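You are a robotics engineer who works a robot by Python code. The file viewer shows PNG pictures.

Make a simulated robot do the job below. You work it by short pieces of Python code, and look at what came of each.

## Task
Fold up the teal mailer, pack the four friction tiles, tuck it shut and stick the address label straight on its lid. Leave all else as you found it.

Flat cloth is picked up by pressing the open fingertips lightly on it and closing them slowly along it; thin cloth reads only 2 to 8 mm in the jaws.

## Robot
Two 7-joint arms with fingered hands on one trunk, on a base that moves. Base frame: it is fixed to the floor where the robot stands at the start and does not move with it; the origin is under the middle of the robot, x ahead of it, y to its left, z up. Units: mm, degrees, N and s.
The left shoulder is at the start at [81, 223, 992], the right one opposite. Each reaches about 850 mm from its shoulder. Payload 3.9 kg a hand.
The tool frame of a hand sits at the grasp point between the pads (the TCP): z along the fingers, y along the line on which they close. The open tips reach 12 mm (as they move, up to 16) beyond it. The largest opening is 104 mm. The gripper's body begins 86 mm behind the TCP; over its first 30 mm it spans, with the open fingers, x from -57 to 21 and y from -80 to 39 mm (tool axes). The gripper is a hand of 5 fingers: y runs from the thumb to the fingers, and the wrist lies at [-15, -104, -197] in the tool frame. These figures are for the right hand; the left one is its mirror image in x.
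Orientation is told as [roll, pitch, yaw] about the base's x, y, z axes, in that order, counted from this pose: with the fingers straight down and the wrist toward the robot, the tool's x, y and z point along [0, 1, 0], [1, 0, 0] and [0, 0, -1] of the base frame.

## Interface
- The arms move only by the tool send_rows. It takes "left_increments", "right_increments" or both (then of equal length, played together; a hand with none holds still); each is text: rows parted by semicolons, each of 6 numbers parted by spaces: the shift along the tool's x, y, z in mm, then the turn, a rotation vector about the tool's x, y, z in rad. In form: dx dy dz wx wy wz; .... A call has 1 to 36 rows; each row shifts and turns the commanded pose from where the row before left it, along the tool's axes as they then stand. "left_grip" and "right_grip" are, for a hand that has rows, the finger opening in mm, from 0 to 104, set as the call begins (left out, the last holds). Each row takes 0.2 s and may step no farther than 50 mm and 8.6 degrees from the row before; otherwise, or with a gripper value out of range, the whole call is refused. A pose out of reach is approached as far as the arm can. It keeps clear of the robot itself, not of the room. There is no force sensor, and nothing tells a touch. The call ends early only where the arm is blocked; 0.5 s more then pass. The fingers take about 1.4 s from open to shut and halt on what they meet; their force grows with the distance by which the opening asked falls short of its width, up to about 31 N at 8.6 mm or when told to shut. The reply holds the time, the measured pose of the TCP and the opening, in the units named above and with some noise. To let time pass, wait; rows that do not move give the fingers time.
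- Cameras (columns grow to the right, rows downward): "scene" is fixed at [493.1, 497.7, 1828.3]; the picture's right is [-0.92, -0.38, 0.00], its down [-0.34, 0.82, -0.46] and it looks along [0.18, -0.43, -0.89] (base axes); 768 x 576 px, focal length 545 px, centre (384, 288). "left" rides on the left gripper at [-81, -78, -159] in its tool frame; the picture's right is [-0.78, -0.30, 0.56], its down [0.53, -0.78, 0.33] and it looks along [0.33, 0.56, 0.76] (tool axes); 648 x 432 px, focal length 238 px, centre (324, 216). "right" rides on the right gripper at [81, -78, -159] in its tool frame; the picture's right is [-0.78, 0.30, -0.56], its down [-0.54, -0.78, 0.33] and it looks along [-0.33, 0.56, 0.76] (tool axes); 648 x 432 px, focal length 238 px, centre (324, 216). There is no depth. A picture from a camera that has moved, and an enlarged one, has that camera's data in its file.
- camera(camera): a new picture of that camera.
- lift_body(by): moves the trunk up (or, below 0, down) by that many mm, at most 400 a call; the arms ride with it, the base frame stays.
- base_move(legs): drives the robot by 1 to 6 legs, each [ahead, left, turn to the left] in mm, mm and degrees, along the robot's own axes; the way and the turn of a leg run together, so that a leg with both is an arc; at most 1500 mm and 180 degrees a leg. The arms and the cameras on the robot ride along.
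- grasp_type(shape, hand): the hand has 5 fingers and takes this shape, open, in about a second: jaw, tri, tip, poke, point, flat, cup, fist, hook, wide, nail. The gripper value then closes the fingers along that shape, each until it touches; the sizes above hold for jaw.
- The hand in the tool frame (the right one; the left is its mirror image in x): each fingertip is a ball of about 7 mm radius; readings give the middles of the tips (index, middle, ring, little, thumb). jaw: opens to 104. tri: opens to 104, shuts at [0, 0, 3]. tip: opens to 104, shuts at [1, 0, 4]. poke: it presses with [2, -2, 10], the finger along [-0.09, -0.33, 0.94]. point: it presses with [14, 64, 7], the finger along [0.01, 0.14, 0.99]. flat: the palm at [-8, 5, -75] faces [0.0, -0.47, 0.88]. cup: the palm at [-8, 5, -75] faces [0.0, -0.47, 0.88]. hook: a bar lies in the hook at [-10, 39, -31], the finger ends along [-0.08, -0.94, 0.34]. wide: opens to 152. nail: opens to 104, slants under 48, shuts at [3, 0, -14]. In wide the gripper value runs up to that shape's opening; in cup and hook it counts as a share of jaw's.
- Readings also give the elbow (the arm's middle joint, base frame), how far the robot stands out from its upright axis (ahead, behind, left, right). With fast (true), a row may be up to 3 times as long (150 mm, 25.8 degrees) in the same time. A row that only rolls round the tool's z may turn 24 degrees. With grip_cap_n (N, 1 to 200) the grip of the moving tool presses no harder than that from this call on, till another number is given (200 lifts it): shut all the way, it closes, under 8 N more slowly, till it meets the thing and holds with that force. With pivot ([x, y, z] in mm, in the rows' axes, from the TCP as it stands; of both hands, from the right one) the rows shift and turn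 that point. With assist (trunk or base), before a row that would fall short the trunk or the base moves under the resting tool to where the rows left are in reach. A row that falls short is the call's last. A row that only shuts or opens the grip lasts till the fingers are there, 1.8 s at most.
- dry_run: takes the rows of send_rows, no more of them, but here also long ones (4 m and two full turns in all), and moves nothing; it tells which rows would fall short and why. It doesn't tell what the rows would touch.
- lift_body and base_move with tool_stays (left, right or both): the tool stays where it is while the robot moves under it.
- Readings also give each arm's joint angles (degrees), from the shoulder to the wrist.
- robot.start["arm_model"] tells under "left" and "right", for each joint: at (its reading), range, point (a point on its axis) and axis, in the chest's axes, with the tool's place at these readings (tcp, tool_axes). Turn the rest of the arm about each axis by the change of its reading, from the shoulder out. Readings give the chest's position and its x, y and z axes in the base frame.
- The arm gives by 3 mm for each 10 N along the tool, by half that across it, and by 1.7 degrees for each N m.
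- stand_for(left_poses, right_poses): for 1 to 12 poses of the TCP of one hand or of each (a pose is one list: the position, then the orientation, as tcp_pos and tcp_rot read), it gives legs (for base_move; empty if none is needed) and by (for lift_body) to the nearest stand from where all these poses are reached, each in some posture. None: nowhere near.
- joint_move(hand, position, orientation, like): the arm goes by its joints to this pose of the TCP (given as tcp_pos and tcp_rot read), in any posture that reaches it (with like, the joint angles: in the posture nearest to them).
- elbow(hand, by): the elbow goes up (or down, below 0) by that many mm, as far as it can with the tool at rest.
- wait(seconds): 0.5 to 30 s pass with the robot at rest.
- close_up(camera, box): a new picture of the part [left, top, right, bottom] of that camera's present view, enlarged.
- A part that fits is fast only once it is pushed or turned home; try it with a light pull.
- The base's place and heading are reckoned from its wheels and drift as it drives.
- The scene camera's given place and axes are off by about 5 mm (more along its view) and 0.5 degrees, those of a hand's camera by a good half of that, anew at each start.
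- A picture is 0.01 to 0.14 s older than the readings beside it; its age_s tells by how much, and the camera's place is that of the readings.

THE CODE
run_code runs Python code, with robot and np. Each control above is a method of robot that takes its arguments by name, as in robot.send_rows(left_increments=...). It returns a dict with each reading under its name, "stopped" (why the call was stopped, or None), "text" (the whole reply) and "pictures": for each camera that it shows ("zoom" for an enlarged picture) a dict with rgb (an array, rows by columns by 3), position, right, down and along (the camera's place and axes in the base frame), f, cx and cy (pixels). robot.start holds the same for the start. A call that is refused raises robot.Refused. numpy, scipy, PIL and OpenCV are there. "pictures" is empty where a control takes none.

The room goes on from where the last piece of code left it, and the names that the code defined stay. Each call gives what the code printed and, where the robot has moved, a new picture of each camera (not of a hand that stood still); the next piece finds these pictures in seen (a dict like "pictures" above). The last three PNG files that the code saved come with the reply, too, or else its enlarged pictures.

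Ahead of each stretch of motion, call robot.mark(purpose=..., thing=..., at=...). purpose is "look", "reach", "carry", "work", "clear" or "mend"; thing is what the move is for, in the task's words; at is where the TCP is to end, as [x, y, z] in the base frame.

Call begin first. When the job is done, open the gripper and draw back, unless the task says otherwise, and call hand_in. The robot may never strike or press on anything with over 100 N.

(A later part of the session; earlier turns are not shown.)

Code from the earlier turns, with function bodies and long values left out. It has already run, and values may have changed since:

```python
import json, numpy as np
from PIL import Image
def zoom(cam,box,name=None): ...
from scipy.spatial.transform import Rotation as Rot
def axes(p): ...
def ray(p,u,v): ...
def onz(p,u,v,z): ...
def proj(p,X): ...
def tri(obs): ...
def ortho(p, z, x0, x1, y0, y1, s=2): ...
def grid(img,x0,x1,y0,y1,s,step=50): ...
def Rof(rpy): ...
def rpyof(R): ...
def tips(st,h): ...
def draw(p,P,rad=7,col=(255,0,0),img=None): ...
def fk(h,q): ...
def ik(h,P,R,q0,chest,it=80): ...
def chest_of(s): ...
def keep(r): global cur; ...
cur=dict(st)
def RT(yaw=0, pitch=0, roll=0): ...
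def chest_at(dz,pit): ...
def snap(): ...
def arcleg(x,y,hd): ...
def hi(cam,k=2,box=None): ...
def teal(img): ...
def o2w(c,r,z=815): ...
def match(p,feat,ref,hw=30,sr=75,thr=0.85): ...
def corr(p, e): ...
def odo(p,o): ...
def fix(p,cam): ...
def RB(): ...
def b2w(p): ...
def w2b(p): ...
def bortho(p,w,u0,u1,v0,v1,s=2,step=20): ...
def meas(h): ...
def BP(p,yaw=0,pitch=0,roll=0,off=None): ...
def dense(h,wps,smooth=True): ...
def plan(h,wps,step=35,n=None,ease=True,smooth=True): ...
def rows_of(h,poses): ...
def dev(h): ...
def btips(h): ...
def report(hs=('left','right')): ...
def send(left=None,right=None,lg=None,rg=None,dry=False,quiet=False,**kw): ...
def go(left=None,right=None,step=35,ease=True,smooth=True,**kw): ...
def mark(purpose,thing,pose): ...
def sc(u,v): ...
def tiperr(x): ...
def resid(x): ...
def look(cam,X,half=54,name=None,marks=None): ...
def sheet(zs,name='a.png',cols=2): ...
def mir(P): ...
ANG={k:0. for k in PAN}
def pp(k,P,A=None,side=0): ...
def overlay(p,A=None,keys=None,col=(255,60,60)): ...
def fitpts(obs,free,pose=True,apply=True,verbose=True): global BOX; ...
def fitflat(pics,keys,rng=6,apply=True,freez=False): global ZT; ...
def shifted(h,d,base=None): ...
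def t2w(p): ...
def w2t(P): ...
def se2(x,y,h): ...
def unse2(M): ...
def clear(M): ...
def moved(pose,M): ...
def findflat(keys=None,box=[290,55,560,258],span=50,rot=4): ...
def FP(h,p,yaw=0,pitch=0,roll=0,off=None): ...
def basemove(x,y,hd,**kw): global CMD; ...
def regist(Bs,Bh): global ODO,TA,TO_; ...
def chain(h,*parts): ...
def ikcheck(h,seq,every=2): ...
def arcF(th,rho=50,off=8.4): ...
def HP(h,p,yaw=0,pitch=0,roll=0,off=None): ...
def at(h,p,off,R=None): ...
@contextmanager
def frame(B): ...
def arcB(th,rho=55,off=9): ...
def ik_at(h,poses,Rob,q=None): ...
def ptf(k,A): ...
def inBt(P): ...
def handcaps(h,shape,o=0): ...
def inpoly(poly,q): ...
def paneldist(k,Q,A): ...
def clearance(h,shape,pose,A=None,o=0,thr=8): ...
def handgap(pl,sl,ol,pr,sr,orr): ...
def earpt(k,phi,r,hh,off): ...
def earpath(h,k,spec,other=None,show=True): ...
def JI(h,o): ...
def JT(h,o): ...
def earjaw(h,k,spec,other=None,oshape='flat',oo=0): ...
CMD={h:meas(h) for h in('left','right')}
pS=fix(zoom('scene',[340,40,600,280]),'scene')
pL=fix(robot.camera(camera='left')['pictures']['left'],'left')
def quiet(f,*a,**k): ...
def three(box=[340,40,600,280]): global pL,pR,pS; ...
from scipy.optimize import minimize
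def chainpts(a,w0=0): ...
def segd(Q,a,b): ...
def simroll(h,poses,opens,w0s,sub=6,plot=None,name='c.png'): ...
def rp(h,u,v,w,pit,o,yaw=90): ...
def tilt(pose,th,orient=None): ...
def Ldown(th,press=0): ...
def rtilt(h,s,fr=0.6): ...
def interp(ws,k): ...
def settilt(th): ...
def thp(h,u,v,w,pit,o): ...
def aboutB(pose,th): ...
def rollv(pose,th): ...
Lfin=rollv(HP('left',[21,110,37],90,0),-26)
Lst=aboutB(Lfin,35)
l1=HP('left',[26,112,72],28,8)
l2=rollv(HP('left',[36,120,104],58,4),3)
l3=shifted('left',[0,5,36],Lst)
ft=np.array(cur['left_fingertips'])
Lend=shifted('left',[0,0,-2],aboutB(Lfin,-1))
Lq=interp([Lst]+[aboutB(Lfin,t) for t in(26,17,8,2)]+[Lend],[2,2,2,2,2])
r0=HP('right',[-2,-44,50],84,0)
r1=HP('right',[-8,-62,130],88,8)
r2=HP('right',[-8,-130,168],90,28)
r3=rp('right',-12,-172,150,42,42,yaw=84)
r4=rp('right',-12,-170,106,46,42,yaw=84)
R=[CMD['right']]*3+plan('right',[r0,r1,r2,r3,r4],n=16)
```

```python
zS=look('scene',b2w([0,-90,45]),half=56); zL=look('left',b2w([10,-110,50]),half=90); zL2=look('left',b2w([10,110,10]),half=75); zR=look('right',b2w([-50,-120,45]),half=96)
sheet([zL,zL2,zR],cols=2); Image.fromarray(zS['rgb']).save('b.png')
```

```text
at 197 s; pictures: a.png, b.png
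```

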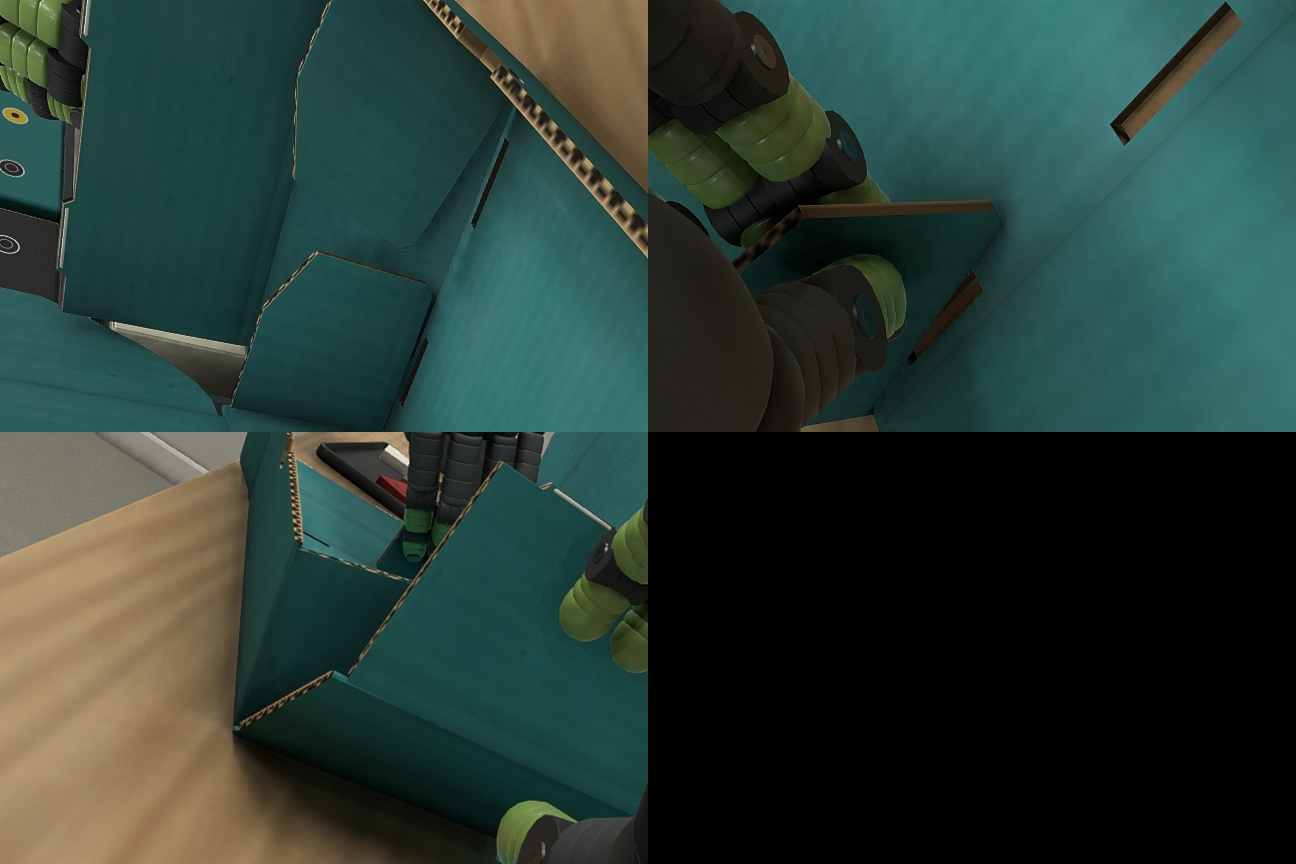

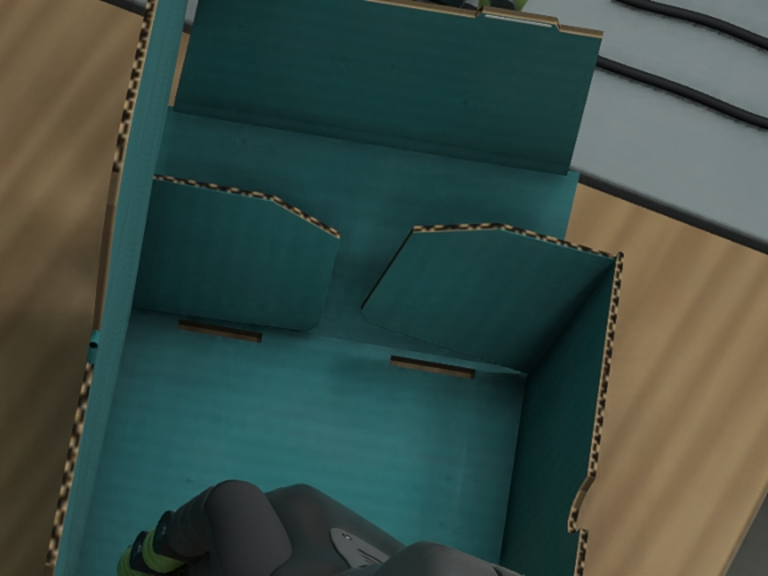

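```python
obs=[(zS,(221,331),'base',(37.75,-106.7),1),(zS,(432,367),'base',(-37.75,-106.7),1),(zS,(619,257),'F',(-138.3,-110),0),(zS,(501,228),'eFR',(-133.5,-151.5),0),(zS,(414,230),'eFR',(-120.5,-177),0),(zS,(272,198),'eBR',(133.5,-151.5),0),(zS,(339,237),'eBR',(120.5,-177),0),(zS,(578,172),'oR',(-73,-180.3),1),(zS,(602,35),'iR',(-66,-251.6),0),
(zL,(491,183),'base',(-37.75,-106.7),1),(zL,(414,372),'base',(37.75,-106.7),1),(zL,(317,253),'eBR',(120.5,-177),1),(zL,(265,308),'eBR',(133.5,-151.5),1),(zL,(295,180),'eFR',(-120.5,-177),1),(zL,(298,78),'eFR',(-133.5,-151.5),1),(zL,(63,310),'iR',(66,-251.6),1),(zL,(226,408),'B',(139,-110),1),
(zL2,(1177-648,73),'base',(-37.75,106.7),1),(zL2,(800-648,212),'eBL',(120.5,177),0),(zL2,(993-648,205),'eBL',(77.5,177),0),
(zR,(235,733-432),'base',(-71.3,-113),-1),(zR,(333,673-432),'oR',(-73,-180.3),0),(zR,(298,545-432),'F',(-138.3,-110),0),(zR,(501,462-432),'iR',(-66,-251.6),-1),(pS,(286,528),'iL',(66,251.6),1),(pS,(435,556),'iL',(-66,251.6),1),(pL,(145,116),'dR',(251.5,-159.7),1)]
fitpts(obs,['F','B','eFR','eBR','eBL','oR','iR','lid','tr','tz'])
sheet([overlay(zL),overlay(zL2),overlay(zR),overlay(zS)],cols=2); report()
```

```text
{'F': np.float64(75.1), 'B': np.float64(90.0), 'eFR': np.float64(93.0), 'eBR': np.float64(86.5), 'eBL': np.float64(97.7), 'oR': np.float64(50.7), 'iR': np.float64(21.1), 'lid': np.float64(-0.0), 'tr': np.float64(-0.4), 'tz': np.float64(-1.1)} box [ 595.1 -356.1    9.5] shift [7.9 8.2 4. ] res [0.7, 0.4, 1.2, 0.4, 1.3, -0.4, 0.8, -0.3, 0.8, -0.3, 0.6, -0.1, 1.1, -0.9, 1.7, 2.0, 1.6, -0.4, -0.9, 1.5, -0.3, 0.9, 0.0, 0.7, -0.7, 2.0, -0.1, 0.9, 0.1, 0.8, 0.2, 1.4, -0.7, -0.9, -0.9, 0.7, 0.6, -0.3, 0.7, -0.4, -0.1, 2.0, -0.1, 0.2, 0.8, -0.1, 0.4, 0.7, 0.8, -0.4, -0.7, 0.0, -0.0, 0.0]
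left tcp [ 20.  102.   35.4] dev [1.1 0.5 1.3] [0.  0.1 0. ] open 0.3 idx [15.8 98.5 30.4] thb [ 20.7 110.2  33.3] q [104, 50, -116, 112, 66, -28, -10] elb [387, 99, 1142]
right tcp [ -31.4 -199.2   90. ] dev [-0.4 -0.6  1.4] [-0.1 -0.1  0.1] open 42.8 idx [ -33.9 -176.4  107. ] thb [ -34.1 -216.7   68. ] q [57, 31, -30, 54, 125, -94, -84] elb [308, -742, 953]
at 197 s; pictures: a.png
```

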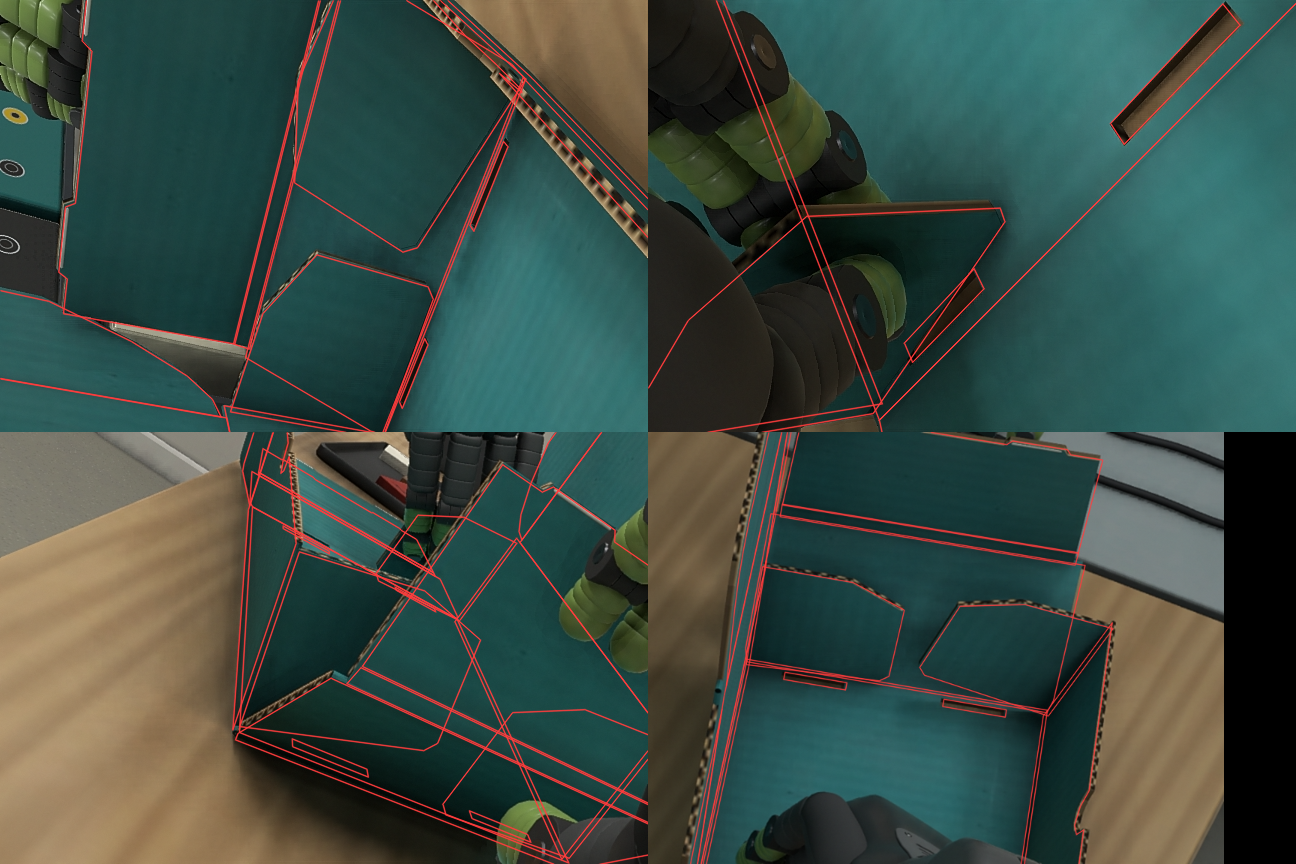

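```python
ANG.update(tr=0,tz=0)
z1=look('right',b2w(pp('oR',(-70,-182))),half=36); z2=look('left',b2w(pp('oR',(70,-182))),half=36); z3=look('scene',b2w(pp('oR',(-65,-182))),half=20); z4=look('scene',b2w(pp('oL',(-50,183))),half=28)
sheet([z1,overlay(z1,keys=['oR','sR','iR']),z2,overlay(z2,keys=['oR','sR','iR'])],cols=2); sheet([z3,z4],'b.png')
```

```text
at 197 s; pictures: a.png, b.png
```

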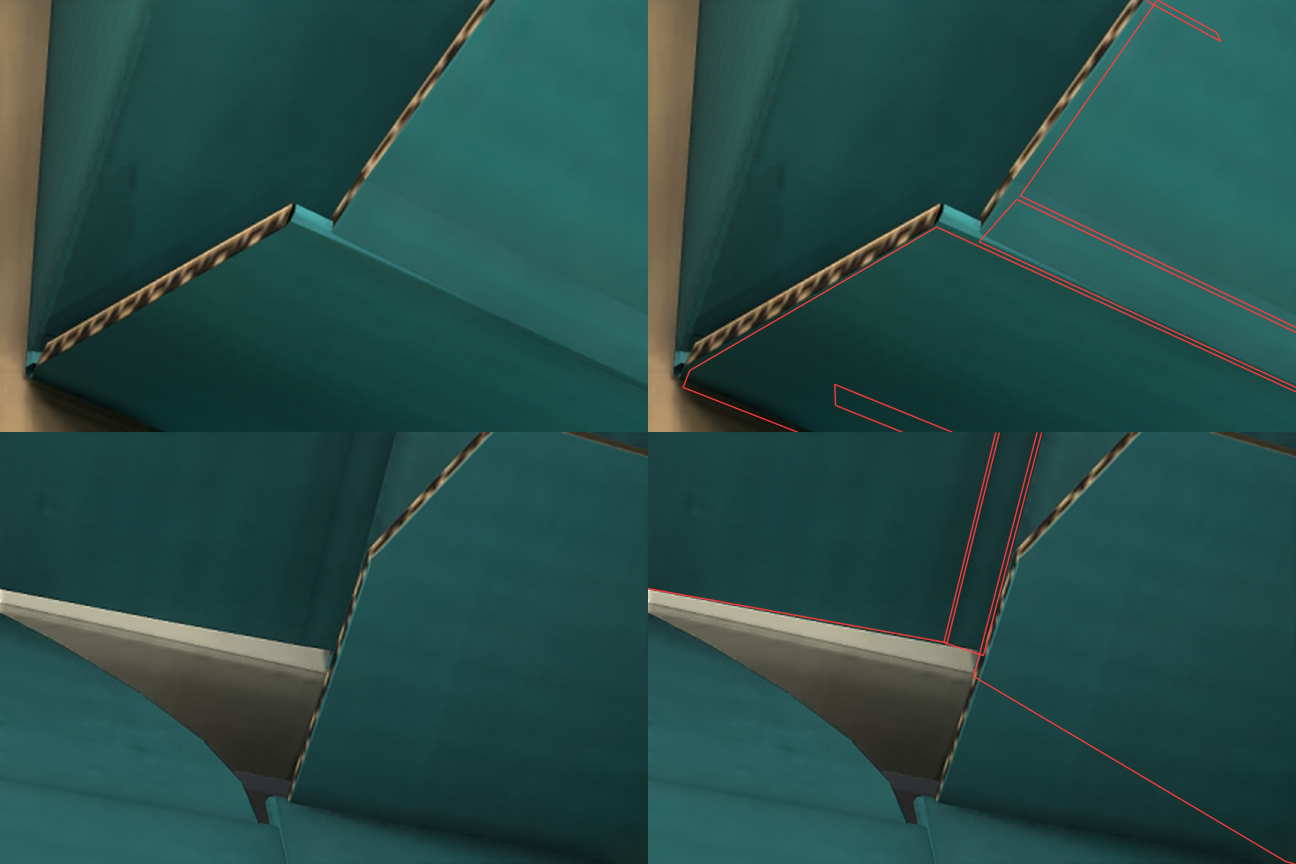

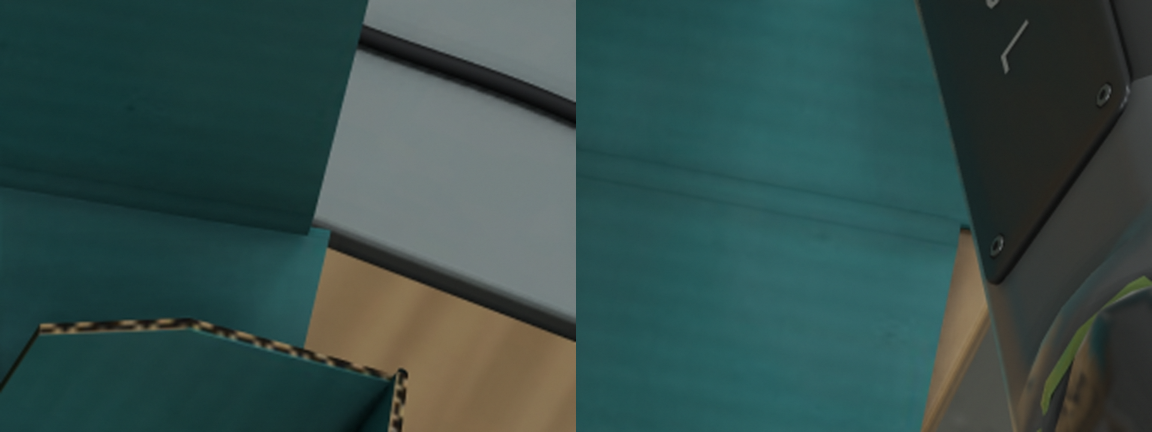

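```python
ANG.update(sR=50,iR=-2)
EP=np.array([(r,np.interp(r,[0,41.5,67],[65.2,62.2,49.2])) for r in(3,10,18,26,34,41.5,50,58,67)])
def earxyz(al,ph):
    a,p=np.radians([al,ph]); r,h=EP.T
    up=np.array([-np.cos(a),0,np.sin(a)]); nin=np.array([np.sin(a),0,np.cos(a)])
    return np.array([-71.3,-110,1.4])+h[:,None]*up+r[:,None]*(np.sin(p)*nin+np.cos(p)*np.array([0,-1.,0]))
def earsim(path,a0,p0,mu,kw=5.5,ke=1.6,verbose=True,afix=None):
    x=np.array([a0,p0],float); prev=None; N=np.zeros(len(EP)); log=[]
    for o,psi in path:
        H=np.array([0,-113-67.3*np.cos(np.radians(o)),1.4+67.3*np.sin(np.radians(o))]); d=np.array([0,np.sin(np.radians(psi)),np.cos(np.radians(psi))]); n=np.array([0,d[2],-d[1]])
        def loc(x):
            Q=earxyz(*x); return np.c_[Q[:,0],(Q-H)@d],(Q-H)@n-1.4-1.4*abs(n[1]),Q
        if prev is None: prev=loc(x)[0]
        act=(prev[:,0]>-68.5)&(prev[:,1]<72)
        for it in range(6):
            def E(x):
                L,g,Q=loc(x); pen=np.clip(-g,0,None)*act
                ow=(Q[:,1]-1.4)-(-113+1.4-(Q[:,2]-1.4)/np.tan(np.radians(o))); po=np.clip(-ow,0,None)*(Q[:,0]>-73)
                return np.pi/360*(kw*(x[0]-a0)**2+ke*(x[1]-p0)**2)+10*np.sum(pen**2)+10*np.sum(po**2)+mu*np.sum(N*np.sqrt(np.sum((L-prev)**2,1)+1e-4))+20*max(0,x[0]-91)**2
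            x=minimize(E,x,method='Nelder-Mead',options=dict(xatol=1e-3,fatol=1e-5,initial_simplex=x+np.array([[0,0],[.5,0],[0,.5]]))).x
            N=0.5*N+0.5*20*np.clip(-loc(x)[1],0,None)*act
        prev=loc(x)[0]; log.append((o,psi,*x,N.sum()))
    return np.array(log)
def pth(*pts,n=14): return np.vstack([np.linspace(a,b,n) for a,b in zip(pts[:-1],pts[1:])])
paths={'natural':pth((70,45),(80,70),(86,90)),'upright':pth((70,30),(89,50),(89,90)),'hook':pth((70,35),(89,48),(84,90)),'out':pth((65,45),(76,72),(77,82),(86,91))}
for nm,P_ in paths.items():
    for mu in(0.3,0.5,0.8):
        L=earsim(P_,75,93,mu); print(nm,mu,'end',L[-1,2:].round(1),'max ear',L[:,3].max().round(),'maxN',L[:,4].max().round(1))
```

```text
natural 0.3 end [ 84.1 108.6   3.8] max ear 109.0 maxN 3.8
natural 0.5 end [ 80.4 109.6  89.4] max ear 110.0 maxN 89.4
natural 0.8 end [ 76.5 105.4 210.3] max ear 105.0 maxN 210.3
upright 0.3 end [ 84.  103.2   3.5] max ear 103.0 maxN 3.5
upright 0.5 end [ 82.7 104.6  28.9] max ear 105.0 maxN 28.9
upright 0.8 end [ 76.6  98.6 209.9] max ear 99.0 maxN 209.9
hook 0.3 end [84.8 98.2  3.5] max ear 99.0 maxN 3.5
hook 0.5 end [83.9 97.9 24.6] max ear 98.0 maxN 24.6
hook 0.8 end [ 76.7  91.1 248.6] max ear 95.0 maxN 248.6
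out 0.3 end [ 84.5 117.1   4.7] max ear 117.0 maxN 4.7
out 0.5 end [ 83.8 118.7  17.9] max ear 119.0 maxN 29.3
out 0.8 end [ 78.  112.8 170.1] max ear 113.0 maxN 170.1
at 197 s; pictures: none, as the robot has not moved
```

```python
def thp(h,u,v,w,pit,o,yaw=90): return HP(h,[u,v if h=='right' else -v,w],yaw,pit,0,off=JT(h,o-1))
Rw=[rp('right',-22,-160,102,48,41,yaw=80),rp('right',-16,-126,107,52,41,yaw=82),rp('right',-14,-99,105,54,41,yaw=85),thp('right',-9,-121.5,59,50,41,88)]
R=interp([CMD['right']]+Rw,[3,3,3,3])
Lq=plan('left',[shifted('left',[0,0,-3.5])],n=2)
for p,(o,ps) in zip(Rw,[(51,9),(65,28),(78,45),(88,52)]):
    A=dict(ANG); A.update(oR=o,sR=ps+90-o,iR=0); print(w2b(p[0]+p[1]@JI('right',41)).round(),w2b(p[0]+p[1]@JT('right',40)).round(),clearance('right','jaw',p,A,o=41,thr=12))
ikcheck('right',R,3)
mark('work','teal mailer, right side wall',R[-1])
send(Lq,R); print(cur['left_fingertips'],cur['right_fingertips'])
ANG.update(oR=88,sR=54,iR=0)
three()
```

```text
[ -22. -160.  102.] [ -23. -198.   61.] ['iR:idx 3']
[ -16. -126.  107.] [ -15. -161.   64.] ['oR:thb 11', 'sR:thb 11', 'iR:idx -2']
[-14. -99. 105.] [ -11. -133.   61.] ['oR:thb -2', 'sR:thb 1', 'iR:idx -2']
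[-14. -85. 101.] [  -9. -121.   59.] ['eFR:thb 8', 'eBR:thb 9', 'oR:thb -3', 'sR:thb 4', 'iR:idx -2']
0 [57, 28, -24, 51, 120, -96, -84] 0 0 [315, -724, 946]
3 [56, 24, -22, 50, 119, -96, -84] 0 0 [322, -705, 938]
6 [55, 19, -20, 50, 118, -96, -84] 0 0 [330, -683, 931]
9 [57, 17, -22, 48, 118, -97, -85] 0 0 [338, -669, 933]
11 [59, 16, -25, 47, 117, -98, -85] 0 0 [345, -667, 941]
left tcp [ 19.2 101.3  32.9] dev [ 0.3 -0.2  2.3] [-0.  -0.2  0. ] open 0.2 idx [15.9 97.2 28. ] thb [ 21.  110.   31.6] q [104, 50, -116, 113, 65, -28, -10] elb [386, 101, 1141]
right tcp [  -9.1 -107.3   82.9] dev [-0.7 -1.5  0.5] [-0.1  0.   0.2] open 43.5 idx [-14.8 -86.3 101.4] thb [  -9.4 -124.2   57.5] q [60, 20, -34, 48, 125, -94, -87] elb [343, -685, 951]
[[-4.9, 4.3, 3.0], [12.0, 1.1, 3.1], [27.3, -0.3, -0.3], [42.9, 41.3, -12.1], [0.5, -8.8, 1.7]] [[6.4, 27.5, 4.0], [-10.6, 28.5, 3.6], [-27.3, 28.6, 1.3], [-42.6, 31.0, -11.9], [-0.2, -30.3, 3.4]]
at 200 s; pictures: scene, right, a.png, b.png
```

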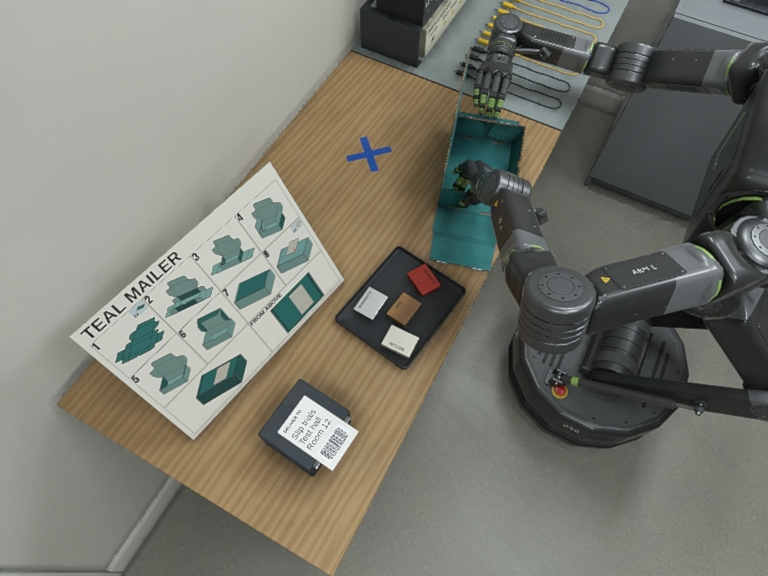

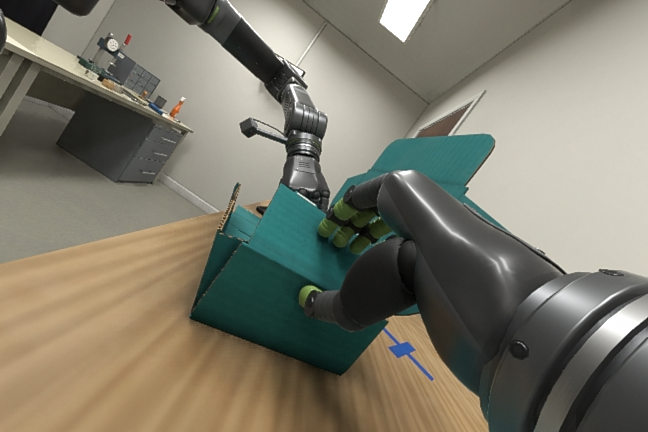

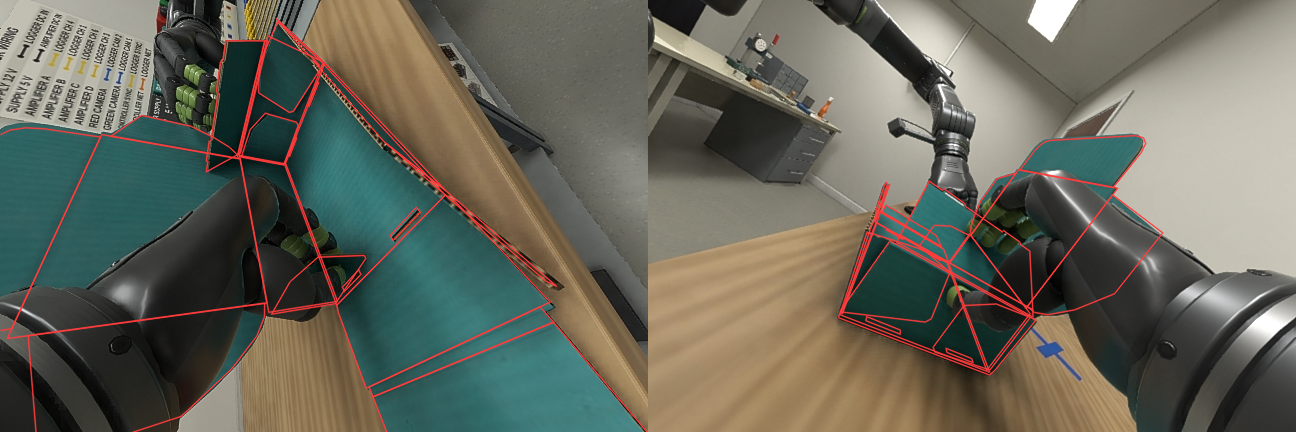

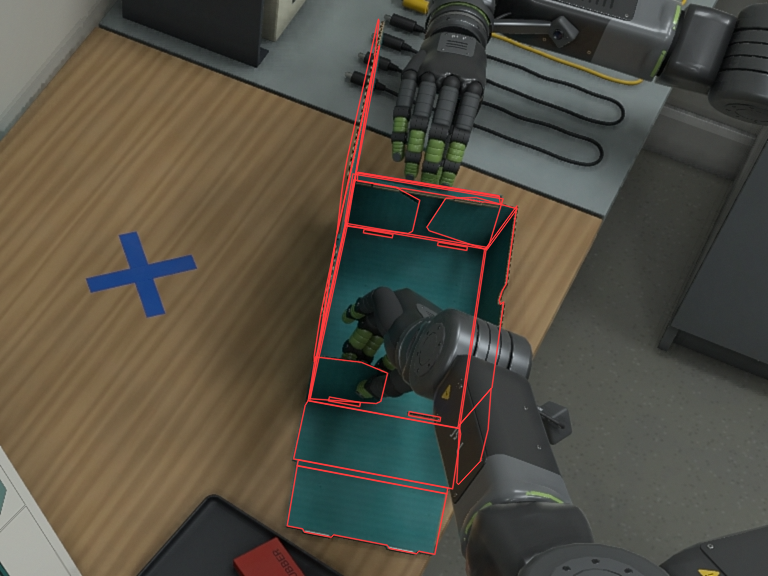

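```python
zS=look('scene',b2w([0,-90,55]),half=56); zL=look('left',b2w([-5,-105,55]),half=90); zR=look('right',b2w([-60,-110,55]),half=96)
sheet([zL,zR,overlay(zL),overlay(zR)],cols=2); Image.fromarray(zS['rgb']).save('b.png')
```

```text
at 200 s; pictures: a.png, b.png
```

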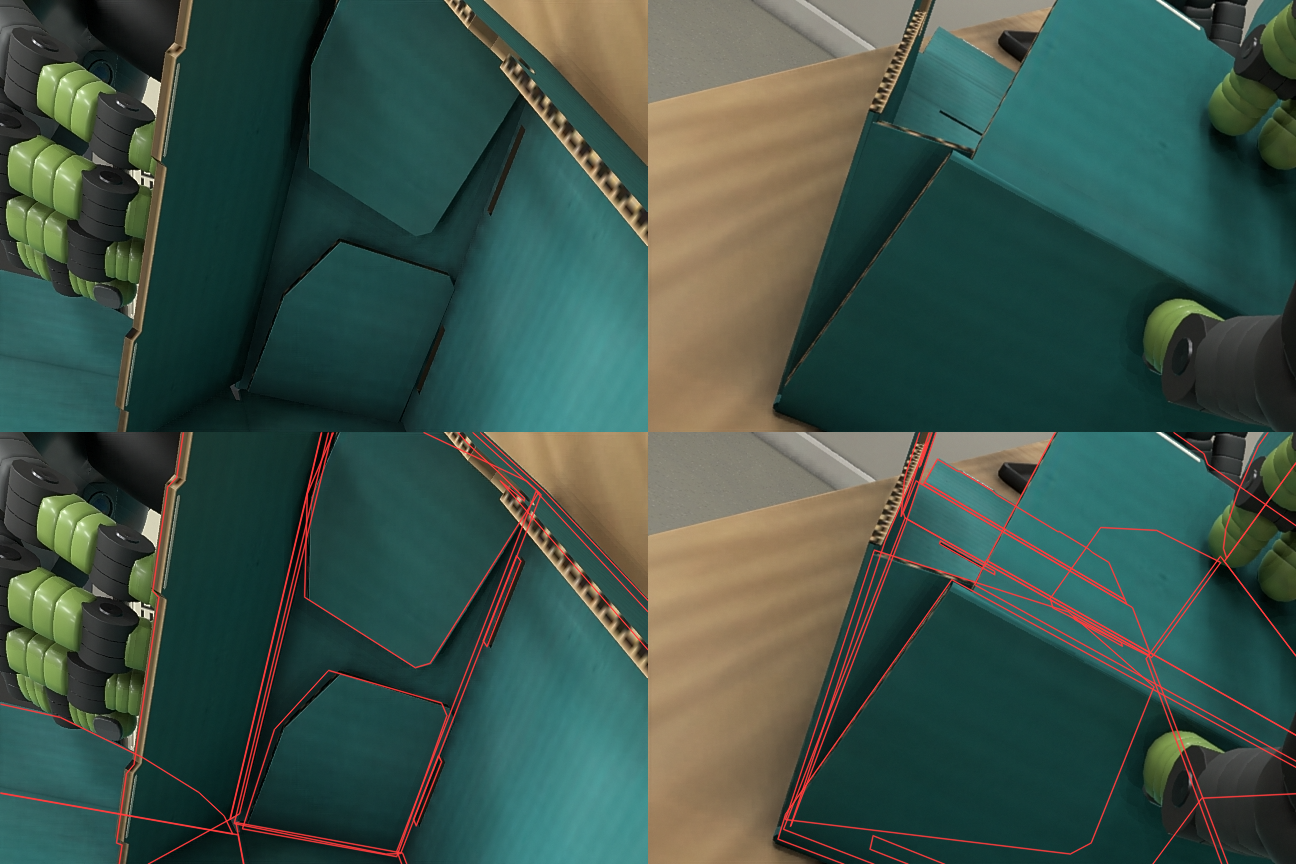

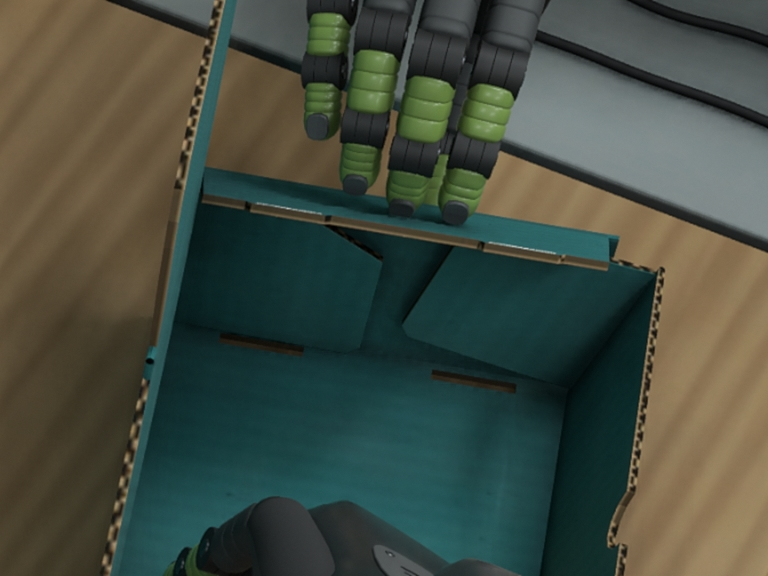

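```python
Rw=[thp('right',-8,-122,57,35,41),thp('right',-7,-123.5,54,20,41)]
for p in Rw: print(w2b(p[0]+p[1]@JI('right',41)).round())
R=interp([CMD['right']]+Rw,[4,4])
send(None,R); print(cur['right_fingertips'])
ANG.update(oR=86,sR=92,iR=3,F=85,eFR=99)
three()
zS=look('scene',b2w([0,-90,55]),half=56); zL=look('left',b2w([-5,-105,55]),half=90); zR=look('right',b2w([-60,-110,55]),half=96)
sheet([zL,zR,overlay(zL),overlay(zR)],cols=2); Image.fromarray(zS['rgb']).save('b.png')
```

```text
[-14. -76.  88.]
[-13. -71.  72.]
right tcp [ -8.1 -97.9  71.4] dev [-1.1  0.3  5. ] [ 0.4 -0.6  0.3] open 43.8 idx [-14.7 -70.8  77.2] thb [  -7.7 -124.4   58.2] q [68, 22, -46, 61, 108, -89, -75] elb [357, -695, 987]
[[6.4, 27.5, 4.0], [-11.4, 28.7, 4.1], [-27.3, 28.6, 1.3], [-42.6, 31.0, -11.9], [-0.2, -29.4, 3.2]]
at 202 s; pictures: scene, right, a.png, b.png
```

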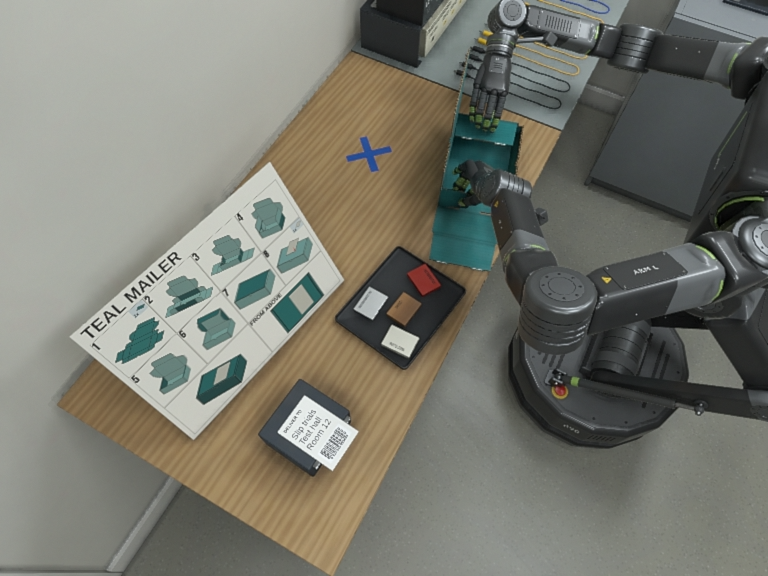

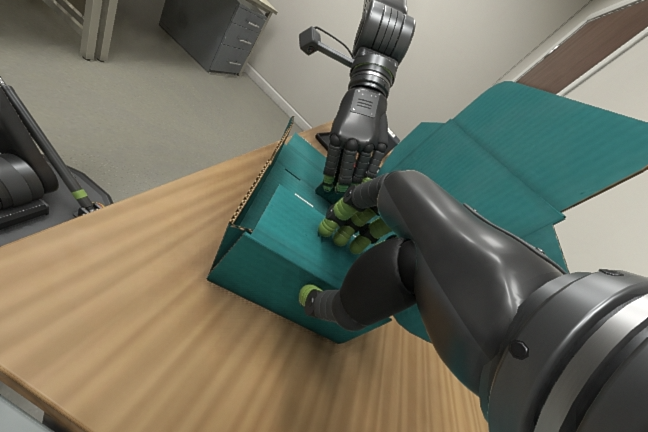

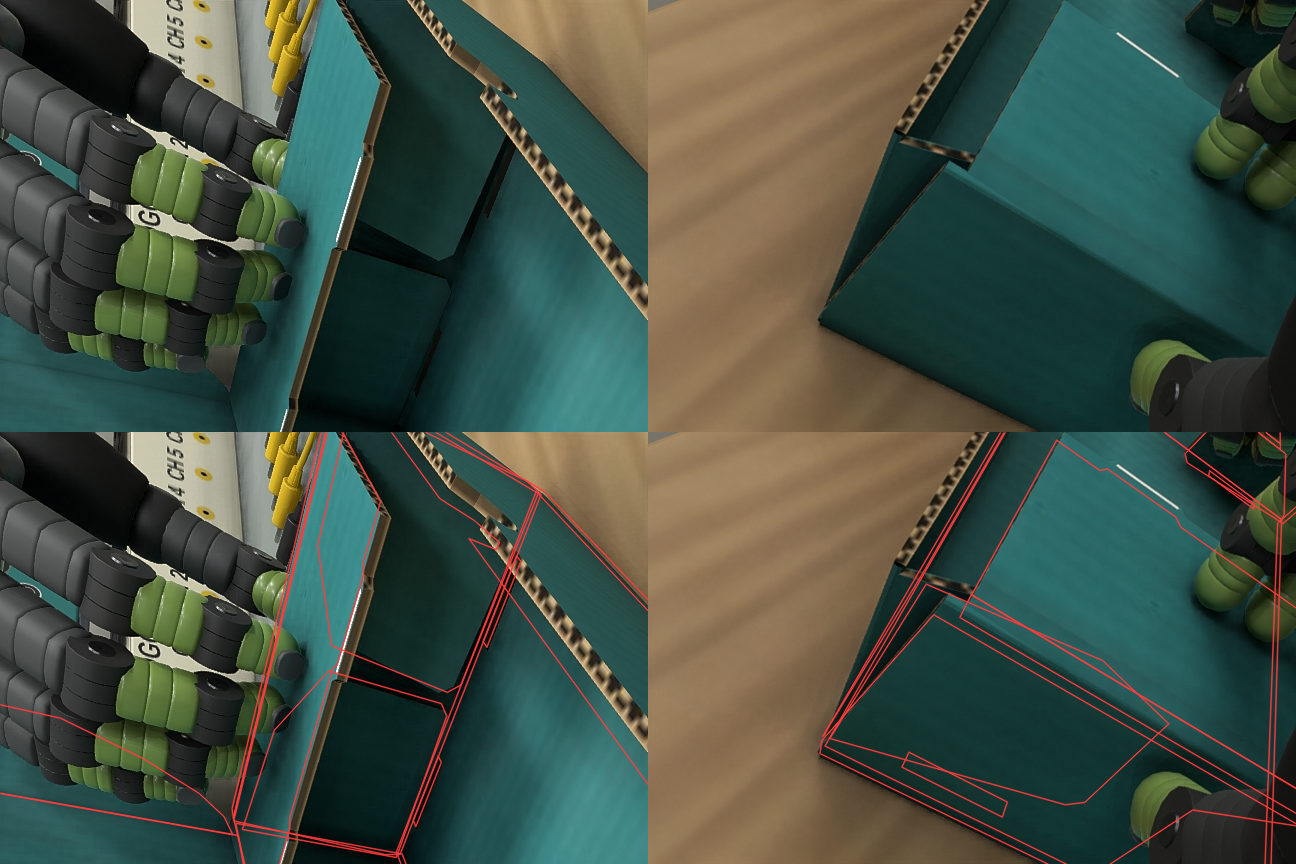

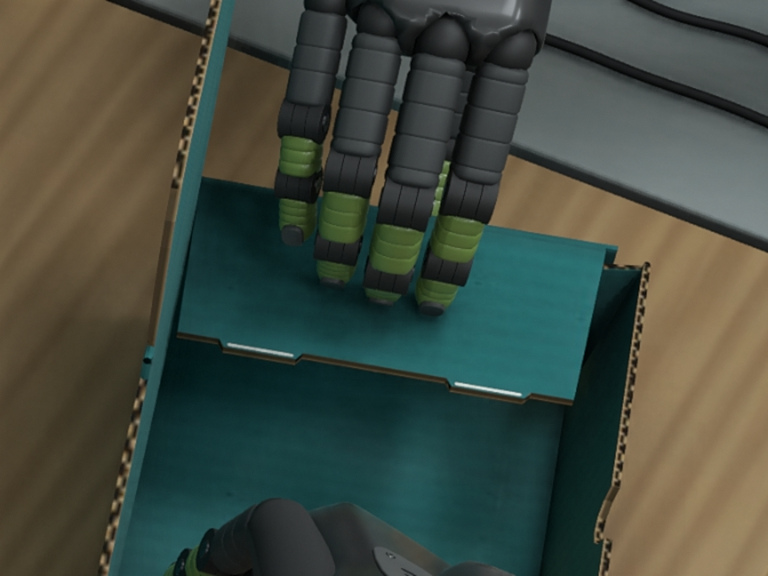

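```python
ANG.update(F=78,eFR=101,oR=88,sR=75,iR=10)
def ip(u,v,w,yaw,pit,roll=0,h='right',o=42):
    p=HP(h,[u,v if h=='right' else -v,w],yaw,pit,0,off=JI(h,o))
    if roll:
        c=p[0]+p[1]@JI(h,o); Q=Rot.from_rotvec(np.radians(-roll if h=='right' else roll)*(RB()@np.array([1.,0,0]))).as_matrix(); p=(c+Q@(p[0]-c),Q@p[1])
    return p
S1=[(-22,-73,80,86,19),(-40,-77,82,72,16),(-54,-79,82,52,15),(-55,-76,82,32,18),(-49,-72,81,20,24),(-40,-71,79,19,24),(-32,-71,76,19,21)]
W1=[ip(*s) for s in S1]
R=interp([CMD['right']]+W1,[2,2,3,3,2,2,2])
for p in R: print(w2b(p[0]+p[1]@JI('right',42)).round(),w2b(p[0]+p[1]@JT('right',42)).round(),clearance('right','jaw',p,o=42,thr=6),handgap(CMD['left'],'jaw',3,p,'jaw',42)[0])
ikcheck('right',R,3)
```

```text
[-16. -72.  77.] [ -12. -126.   59.] ['oR:thb 1', 'sR:thb 6', 'iR:idx -7'] 131
[-22. -73.  80.] [ -20. -128.   62.] ['oR:thb 3', 'sR:thb 6', 'iR:idx -4'] 133
[-30. -75.  82.] [ -35. -130.   65.] ['oR:thb 5', 'iR:idx -2'] 136
[-40. -77.  82.] [ -51. -131.   67.] ['iR:idx -1'] 140
[-46. -78.  82.] [ -64. -130.   68.] ['oR:thb 5', 'iR:idx -1'] 142
[-51. -78.  82.] [ -75. -129.   68.] ['oR:thb 4', 'iR:idx -1'] 144
[-54. -79.  82.] [ -83. -126.   68.] ['iR:idx -1'] 145
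[-56. -79.  82.] [ -90. -122.   68.] ['F:thb 5', 'eFR:thb 4', 'iR:idx -1'] 145
[-56. -77.  82.] [ -95. -116.   67.] ['F:thb 3', 'eFR:thb 4', 'iR:idx -1'] 144
[-55. -76.  82.] [ -98. -110.   65.] ['F:thb 4', 'eFR:thb 5', 'iR:idx -2'] 142
[-52. -74.  82.] [ -98. -103.   62.] ['F:thb 4', 'iR:idx -2'] 139
[-49. -72.  81.] [-96. -96.  59.] ['F:thb 3', 'iR:idx -3'] 137
[-45. -71.  80.] [-93. -94.  58.] ['F:thb -0', 'iR:idx -4'] 136
[-40. -71.  79.] [-88. -94.  57.] ['F:thb -5', 'sR:ring 5', 'iR:idx -5'] 134
[-36. -71.  77.] [-84. -94.  57.] ['F:thb -8', 'eFR:thb 5', 'sR:ring 4', 'iR:idx -7'] 133
[-32. -71.  76.] [-81. -94.  57.] ['F:thb -8', 'eFR:thb 4', 'sR:ring 3', 'iR:idx -8'] 132
0 [68, 24, -49, 63, 109, -86, -73] 0 0 [351, -704, 991]
3 [62, 36, -48, 88, 102, -72, -50] 0 0 [304, -760, 979]
6 [58, 45, -50, 107, 85, -58, -21] 0 0 [263, -798, 982]
9 [53, 48, -52, 121, 55, -53, 16] 0 0 [242, -808, 974]
12 [46, 44, -51, 127, 30, -56, 36] 0 0 [234, -791, 942]
15 [50, 42, -53, 123, 33, -59, 35] 0 0 [252, -784, 948]
at 202 s; pictures: none, as the robot has not moved
```

```python
S1=[(-22,-73,80,86,19),(-40,-78,82,72,16),(-55,-81,82,52,15),(-57,-77,82,32,18),(-50,-72,81,20,24),(-40,-71,79,19,24),(-31.5,-71,76,19,21)]
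W1=[ip(*s) for s in S1]
R=interp([CMD['right']]+W1,[1,3,3,3,2,2,2])
mark('work','teal mailer, front wall and right side wall',R[-1])
send(None,R); print(cur['right_fingertips']); print(btips('right'))
ANG.update(oR=88,sR=90,iR=3,F=88,eFR=94)
three()
zS=look('scene',b2w([0,-90,55]),half=56); zL=look('left',b2w([-5,-105,55]),half=120); zR=look('right',b2w([-60,-90,55]),half=120)
sheet([zL,zR,overlay(zL),overlay(zR)],cols=2); Image.fromarray(zS['rgb']).save('b.png')
```

```text
right tcp [-56.6 -86.   72.5] dev [-1.  -0.4  2.8] [ 0.1 -0.2  0.1] open 41.5 idx [-33.1 -71.1  78.7] thb [-81.8 -94.6  59.2] q [44, 39, -45, 124, 33, -63, 30] elb [247, -767, 922]
[[6.4, 27.5, 4.0], [-11.0, 26.7, 2.5], [-27.3, 28.6, 1.3], [-42.6, 31.0, -11.9], [0.2, -29.6, 2.8]]
[[ -33.1  -71.1   78.7]
 [ -28.7  -88.    79.8]
 [ -22.1 -103.    81.6]
 [ -19.5 -118.3   94.8]
 [ -81.8  -94.6   59.2]]
at 206 s; pictures: scene, right, a.png, b.png
```

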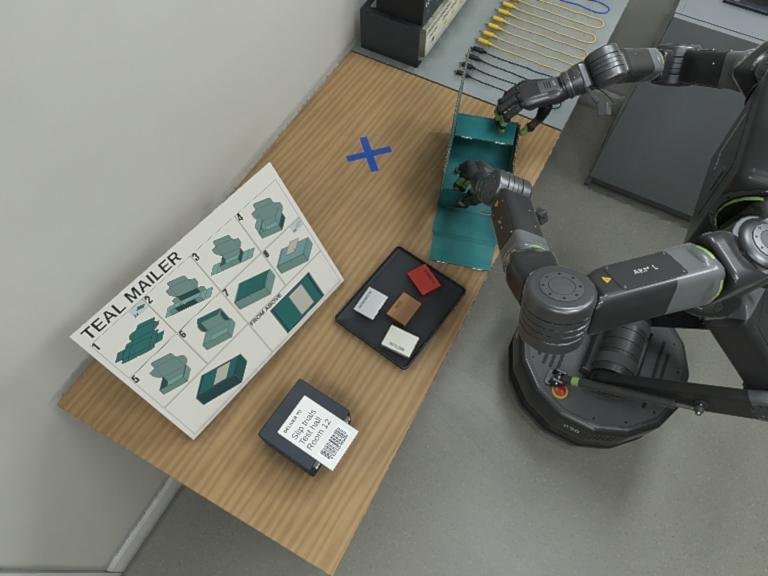

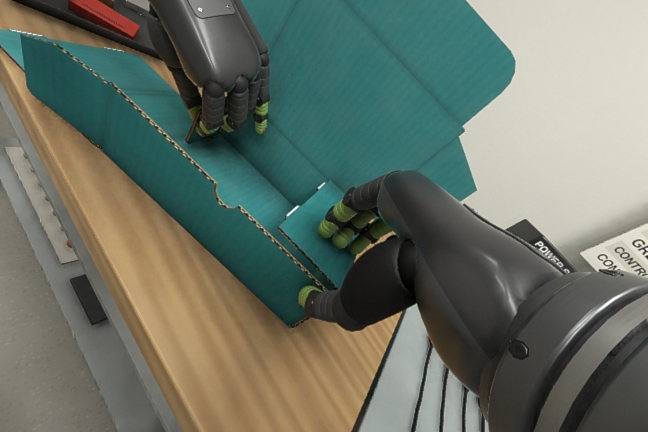

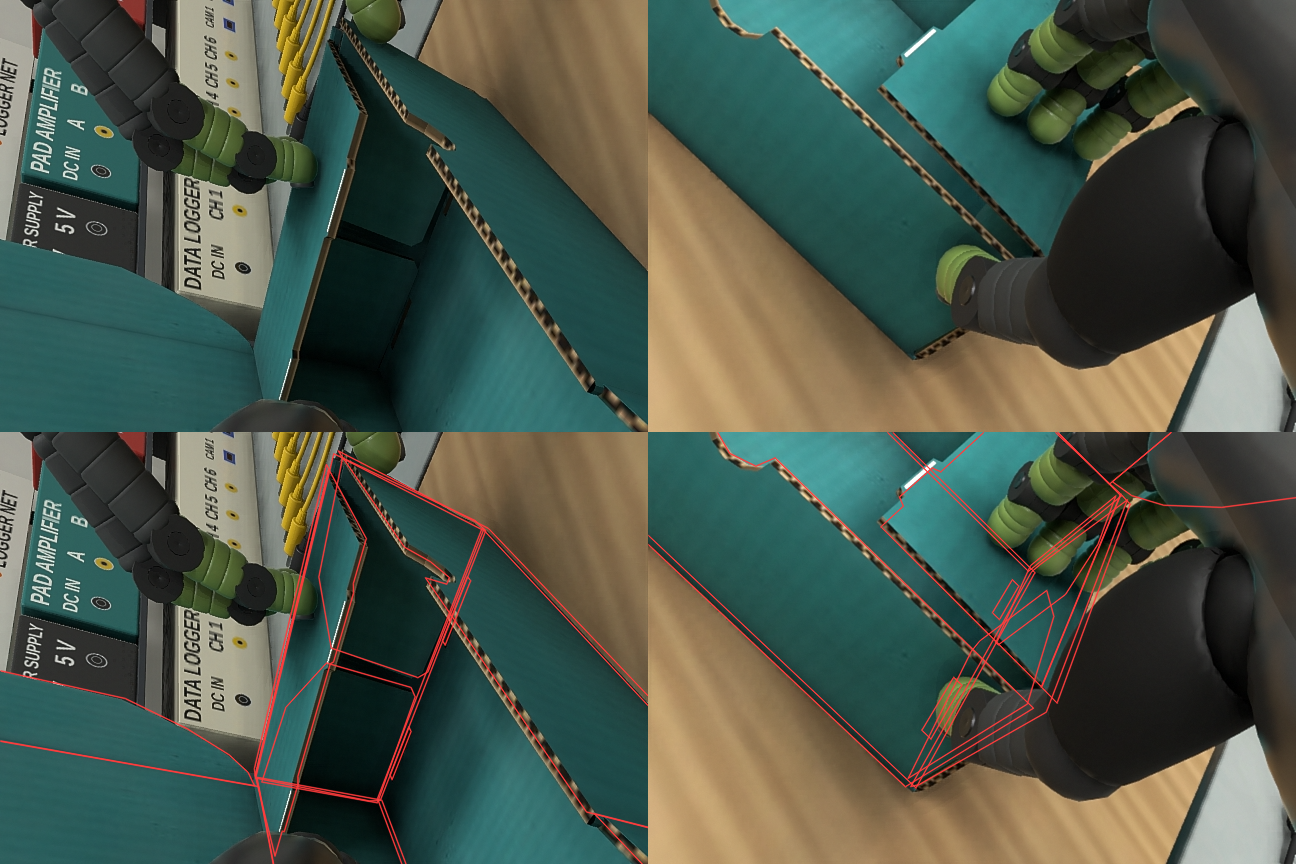

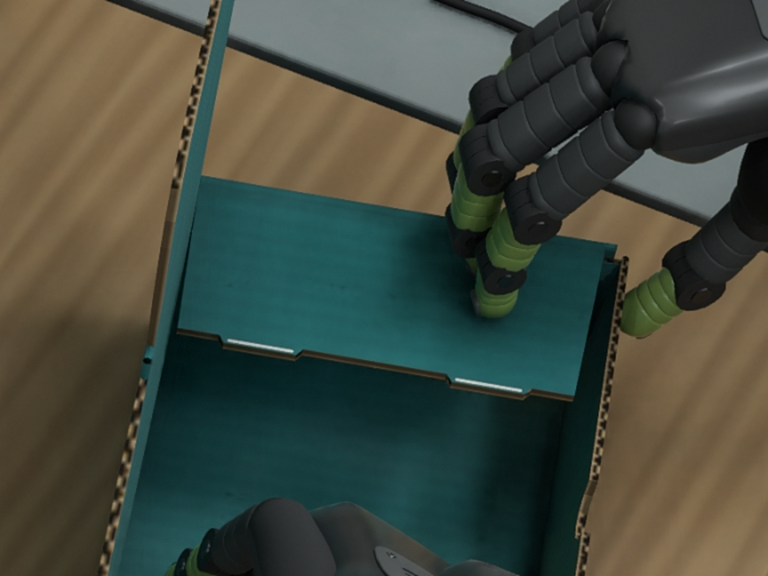

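```python
S2=[(-31.5,-70.5,68,19,21,9),(-31.5,-70.5,60,19,21,18),(-45,-72,60,23,21,18),(-56,-77,61.5,35,21,18),(-54,-79,62,54,22,18),(-42,-74,60.5,74,24,18),(-32,-70,58.5,88,26,18)]
W2=[ip(*s) for s in S2]
R=interp([CMD['right']]+W2,[2,2,2,2,3,3,2])
A=dict(ANG); A.update(F=86,sR=98,iR=12)
for p in R: print(w2b(p[0]+p[1]@JI('right',42)).round(),w2b(p[0]+p[1]@JT('right',42)).round(),clearance('right','jaw',p,A,o=42,thr=6),handgap(CMD['left'],'jaw',3,p,'jaw',42)[0])
ikcheck('right',R,3)
send(None,R[:4]); print(btips('right'))
ANG.update(sR=98,iR=12)
zS=look('scene',b2w([0,-90,55]),half=56); zL=look('left',b2w([-5,-105,55]),half=120); zR=look('right',b2w([-60,-90,55]),half=120)
sheet([zL,zR,overlay(zL),overlay(zR)],cols=2); Image.fromarray(zS['rgb']).save('b.png')
```

```text
[-32. -71.  72.] [-80. -95.  54.] ['F:thb -4', 'sR:ring 4', 'iR:ring 3'] 129
[-32. -70.  68.] [-80. -96.  52.] ['F:thb -4', 'eFR:thb 5', 'sR:ring 3', 'iR:mid 0'] 126
[-31. -70.  63.] [-80. -97.  50.] ['F:thb -4', 'eFR:thb 4', 'sR:ring 2', 'iR:mid -3'] 123
[-32. -70.  60.] [-80. -99.  49.] ['F:thb -4', 'eFR:thb 3', 'sR:ring 3', 'iR:mid -5'] 121
[-37. -71.  60.] [ -85. -100.   49.] ['F:thb 1', 'eFR:ring 4', 'sR:ring 3', 'iR:mid -5'] 123
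[-45. -72.  60.] [ -92. -103.   50.] ['eFR:ring 1', 'sR:ring 2', 'iR:mid -5'] 126
[-51. -74.  61.] [ -95. -110.   52.] ['eFR:ring 1', 'oR:ring 6', 'sR:ring 1', 'iR:mid -5'] 130
[-56. -77.  61.] [ -96. -117.   54.] ['eFR:ring 1', 'oR:ring 5', 'sR:ring 0', 'iR:idx -5'] 134
[-57. -78.  62.] [ -93. -122.   55.] ['eFR:ring 1', 'sR:ring 1', 'iR:mid -5'] 136
[-56. -79.  62.] [ -87. -126.   56.] ['eFR:ring 1', 'sR:ring 2', 'iR:mid -5'] 137
[-54. -79.  62.] [ -80. -130.   57.] ['eFR:ring 4', 'sR:ring 4', 'iR:idx -5'] 138
[-51. -78.  62.] [ -72. -131.   57.] ['iR:mid -5'] 137
[-47. -76.  61.] [ -62. -131.   56.] ['iR:mid -5'] 134
[-42. -74.  60.] [ -51. -130.   55.] ['iR:mid -5'] 132
[-37. -72.  60.] [ -40. -129.   54.] ['oR:thb 5', 'iR:mid -5'] 129
[-32. -70.  59.] [ -28. -127.   52.] ['oR:thb 3', 'iR:mid -6'] 125
0 [47, 38, -50, 123, 31, -65, 30] 0 0 [255, -767, 930]
3 [54, 36, -59, 124, 23, -75, 28] 0 0 [282, -755, 943]
6 [57, 42, -59, 125, 36, -67, 20] 0 0 [270, -785, 969]
9 [64, 47, -62, 115, 66, -57, -7] 0 0 [271, -804, 1004]
12 [69, 41, -62, 98, 92, -63, -40] 0 0 [301, -782, 1011]
15 [73, 28, -61, 73, 107, -81, -66] 0 0 [350, -725, 1015]
right tcp [-57.9 -85.5  64.4] dev [-2.3  0.8  5.9] [ 0.  -0.9 -0.2] open 40.2 idx [-34.3 -69.6  66. ] thb [-81.8 -97.3  54.4] q [51, 34, -55, 126, 22, -77, 26] elb [279, -748, 930]
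[[ -34.3  -69.6   66. ]
 [ -27.4  -84.6   71.4]
 [ -23.6  -99.    78.8]
 [ -21.2 -109.5   96. ]
 [ -81.8  -97.3   54.4]]
at 207 s; pictures: scene, right, a.png, b.png
```

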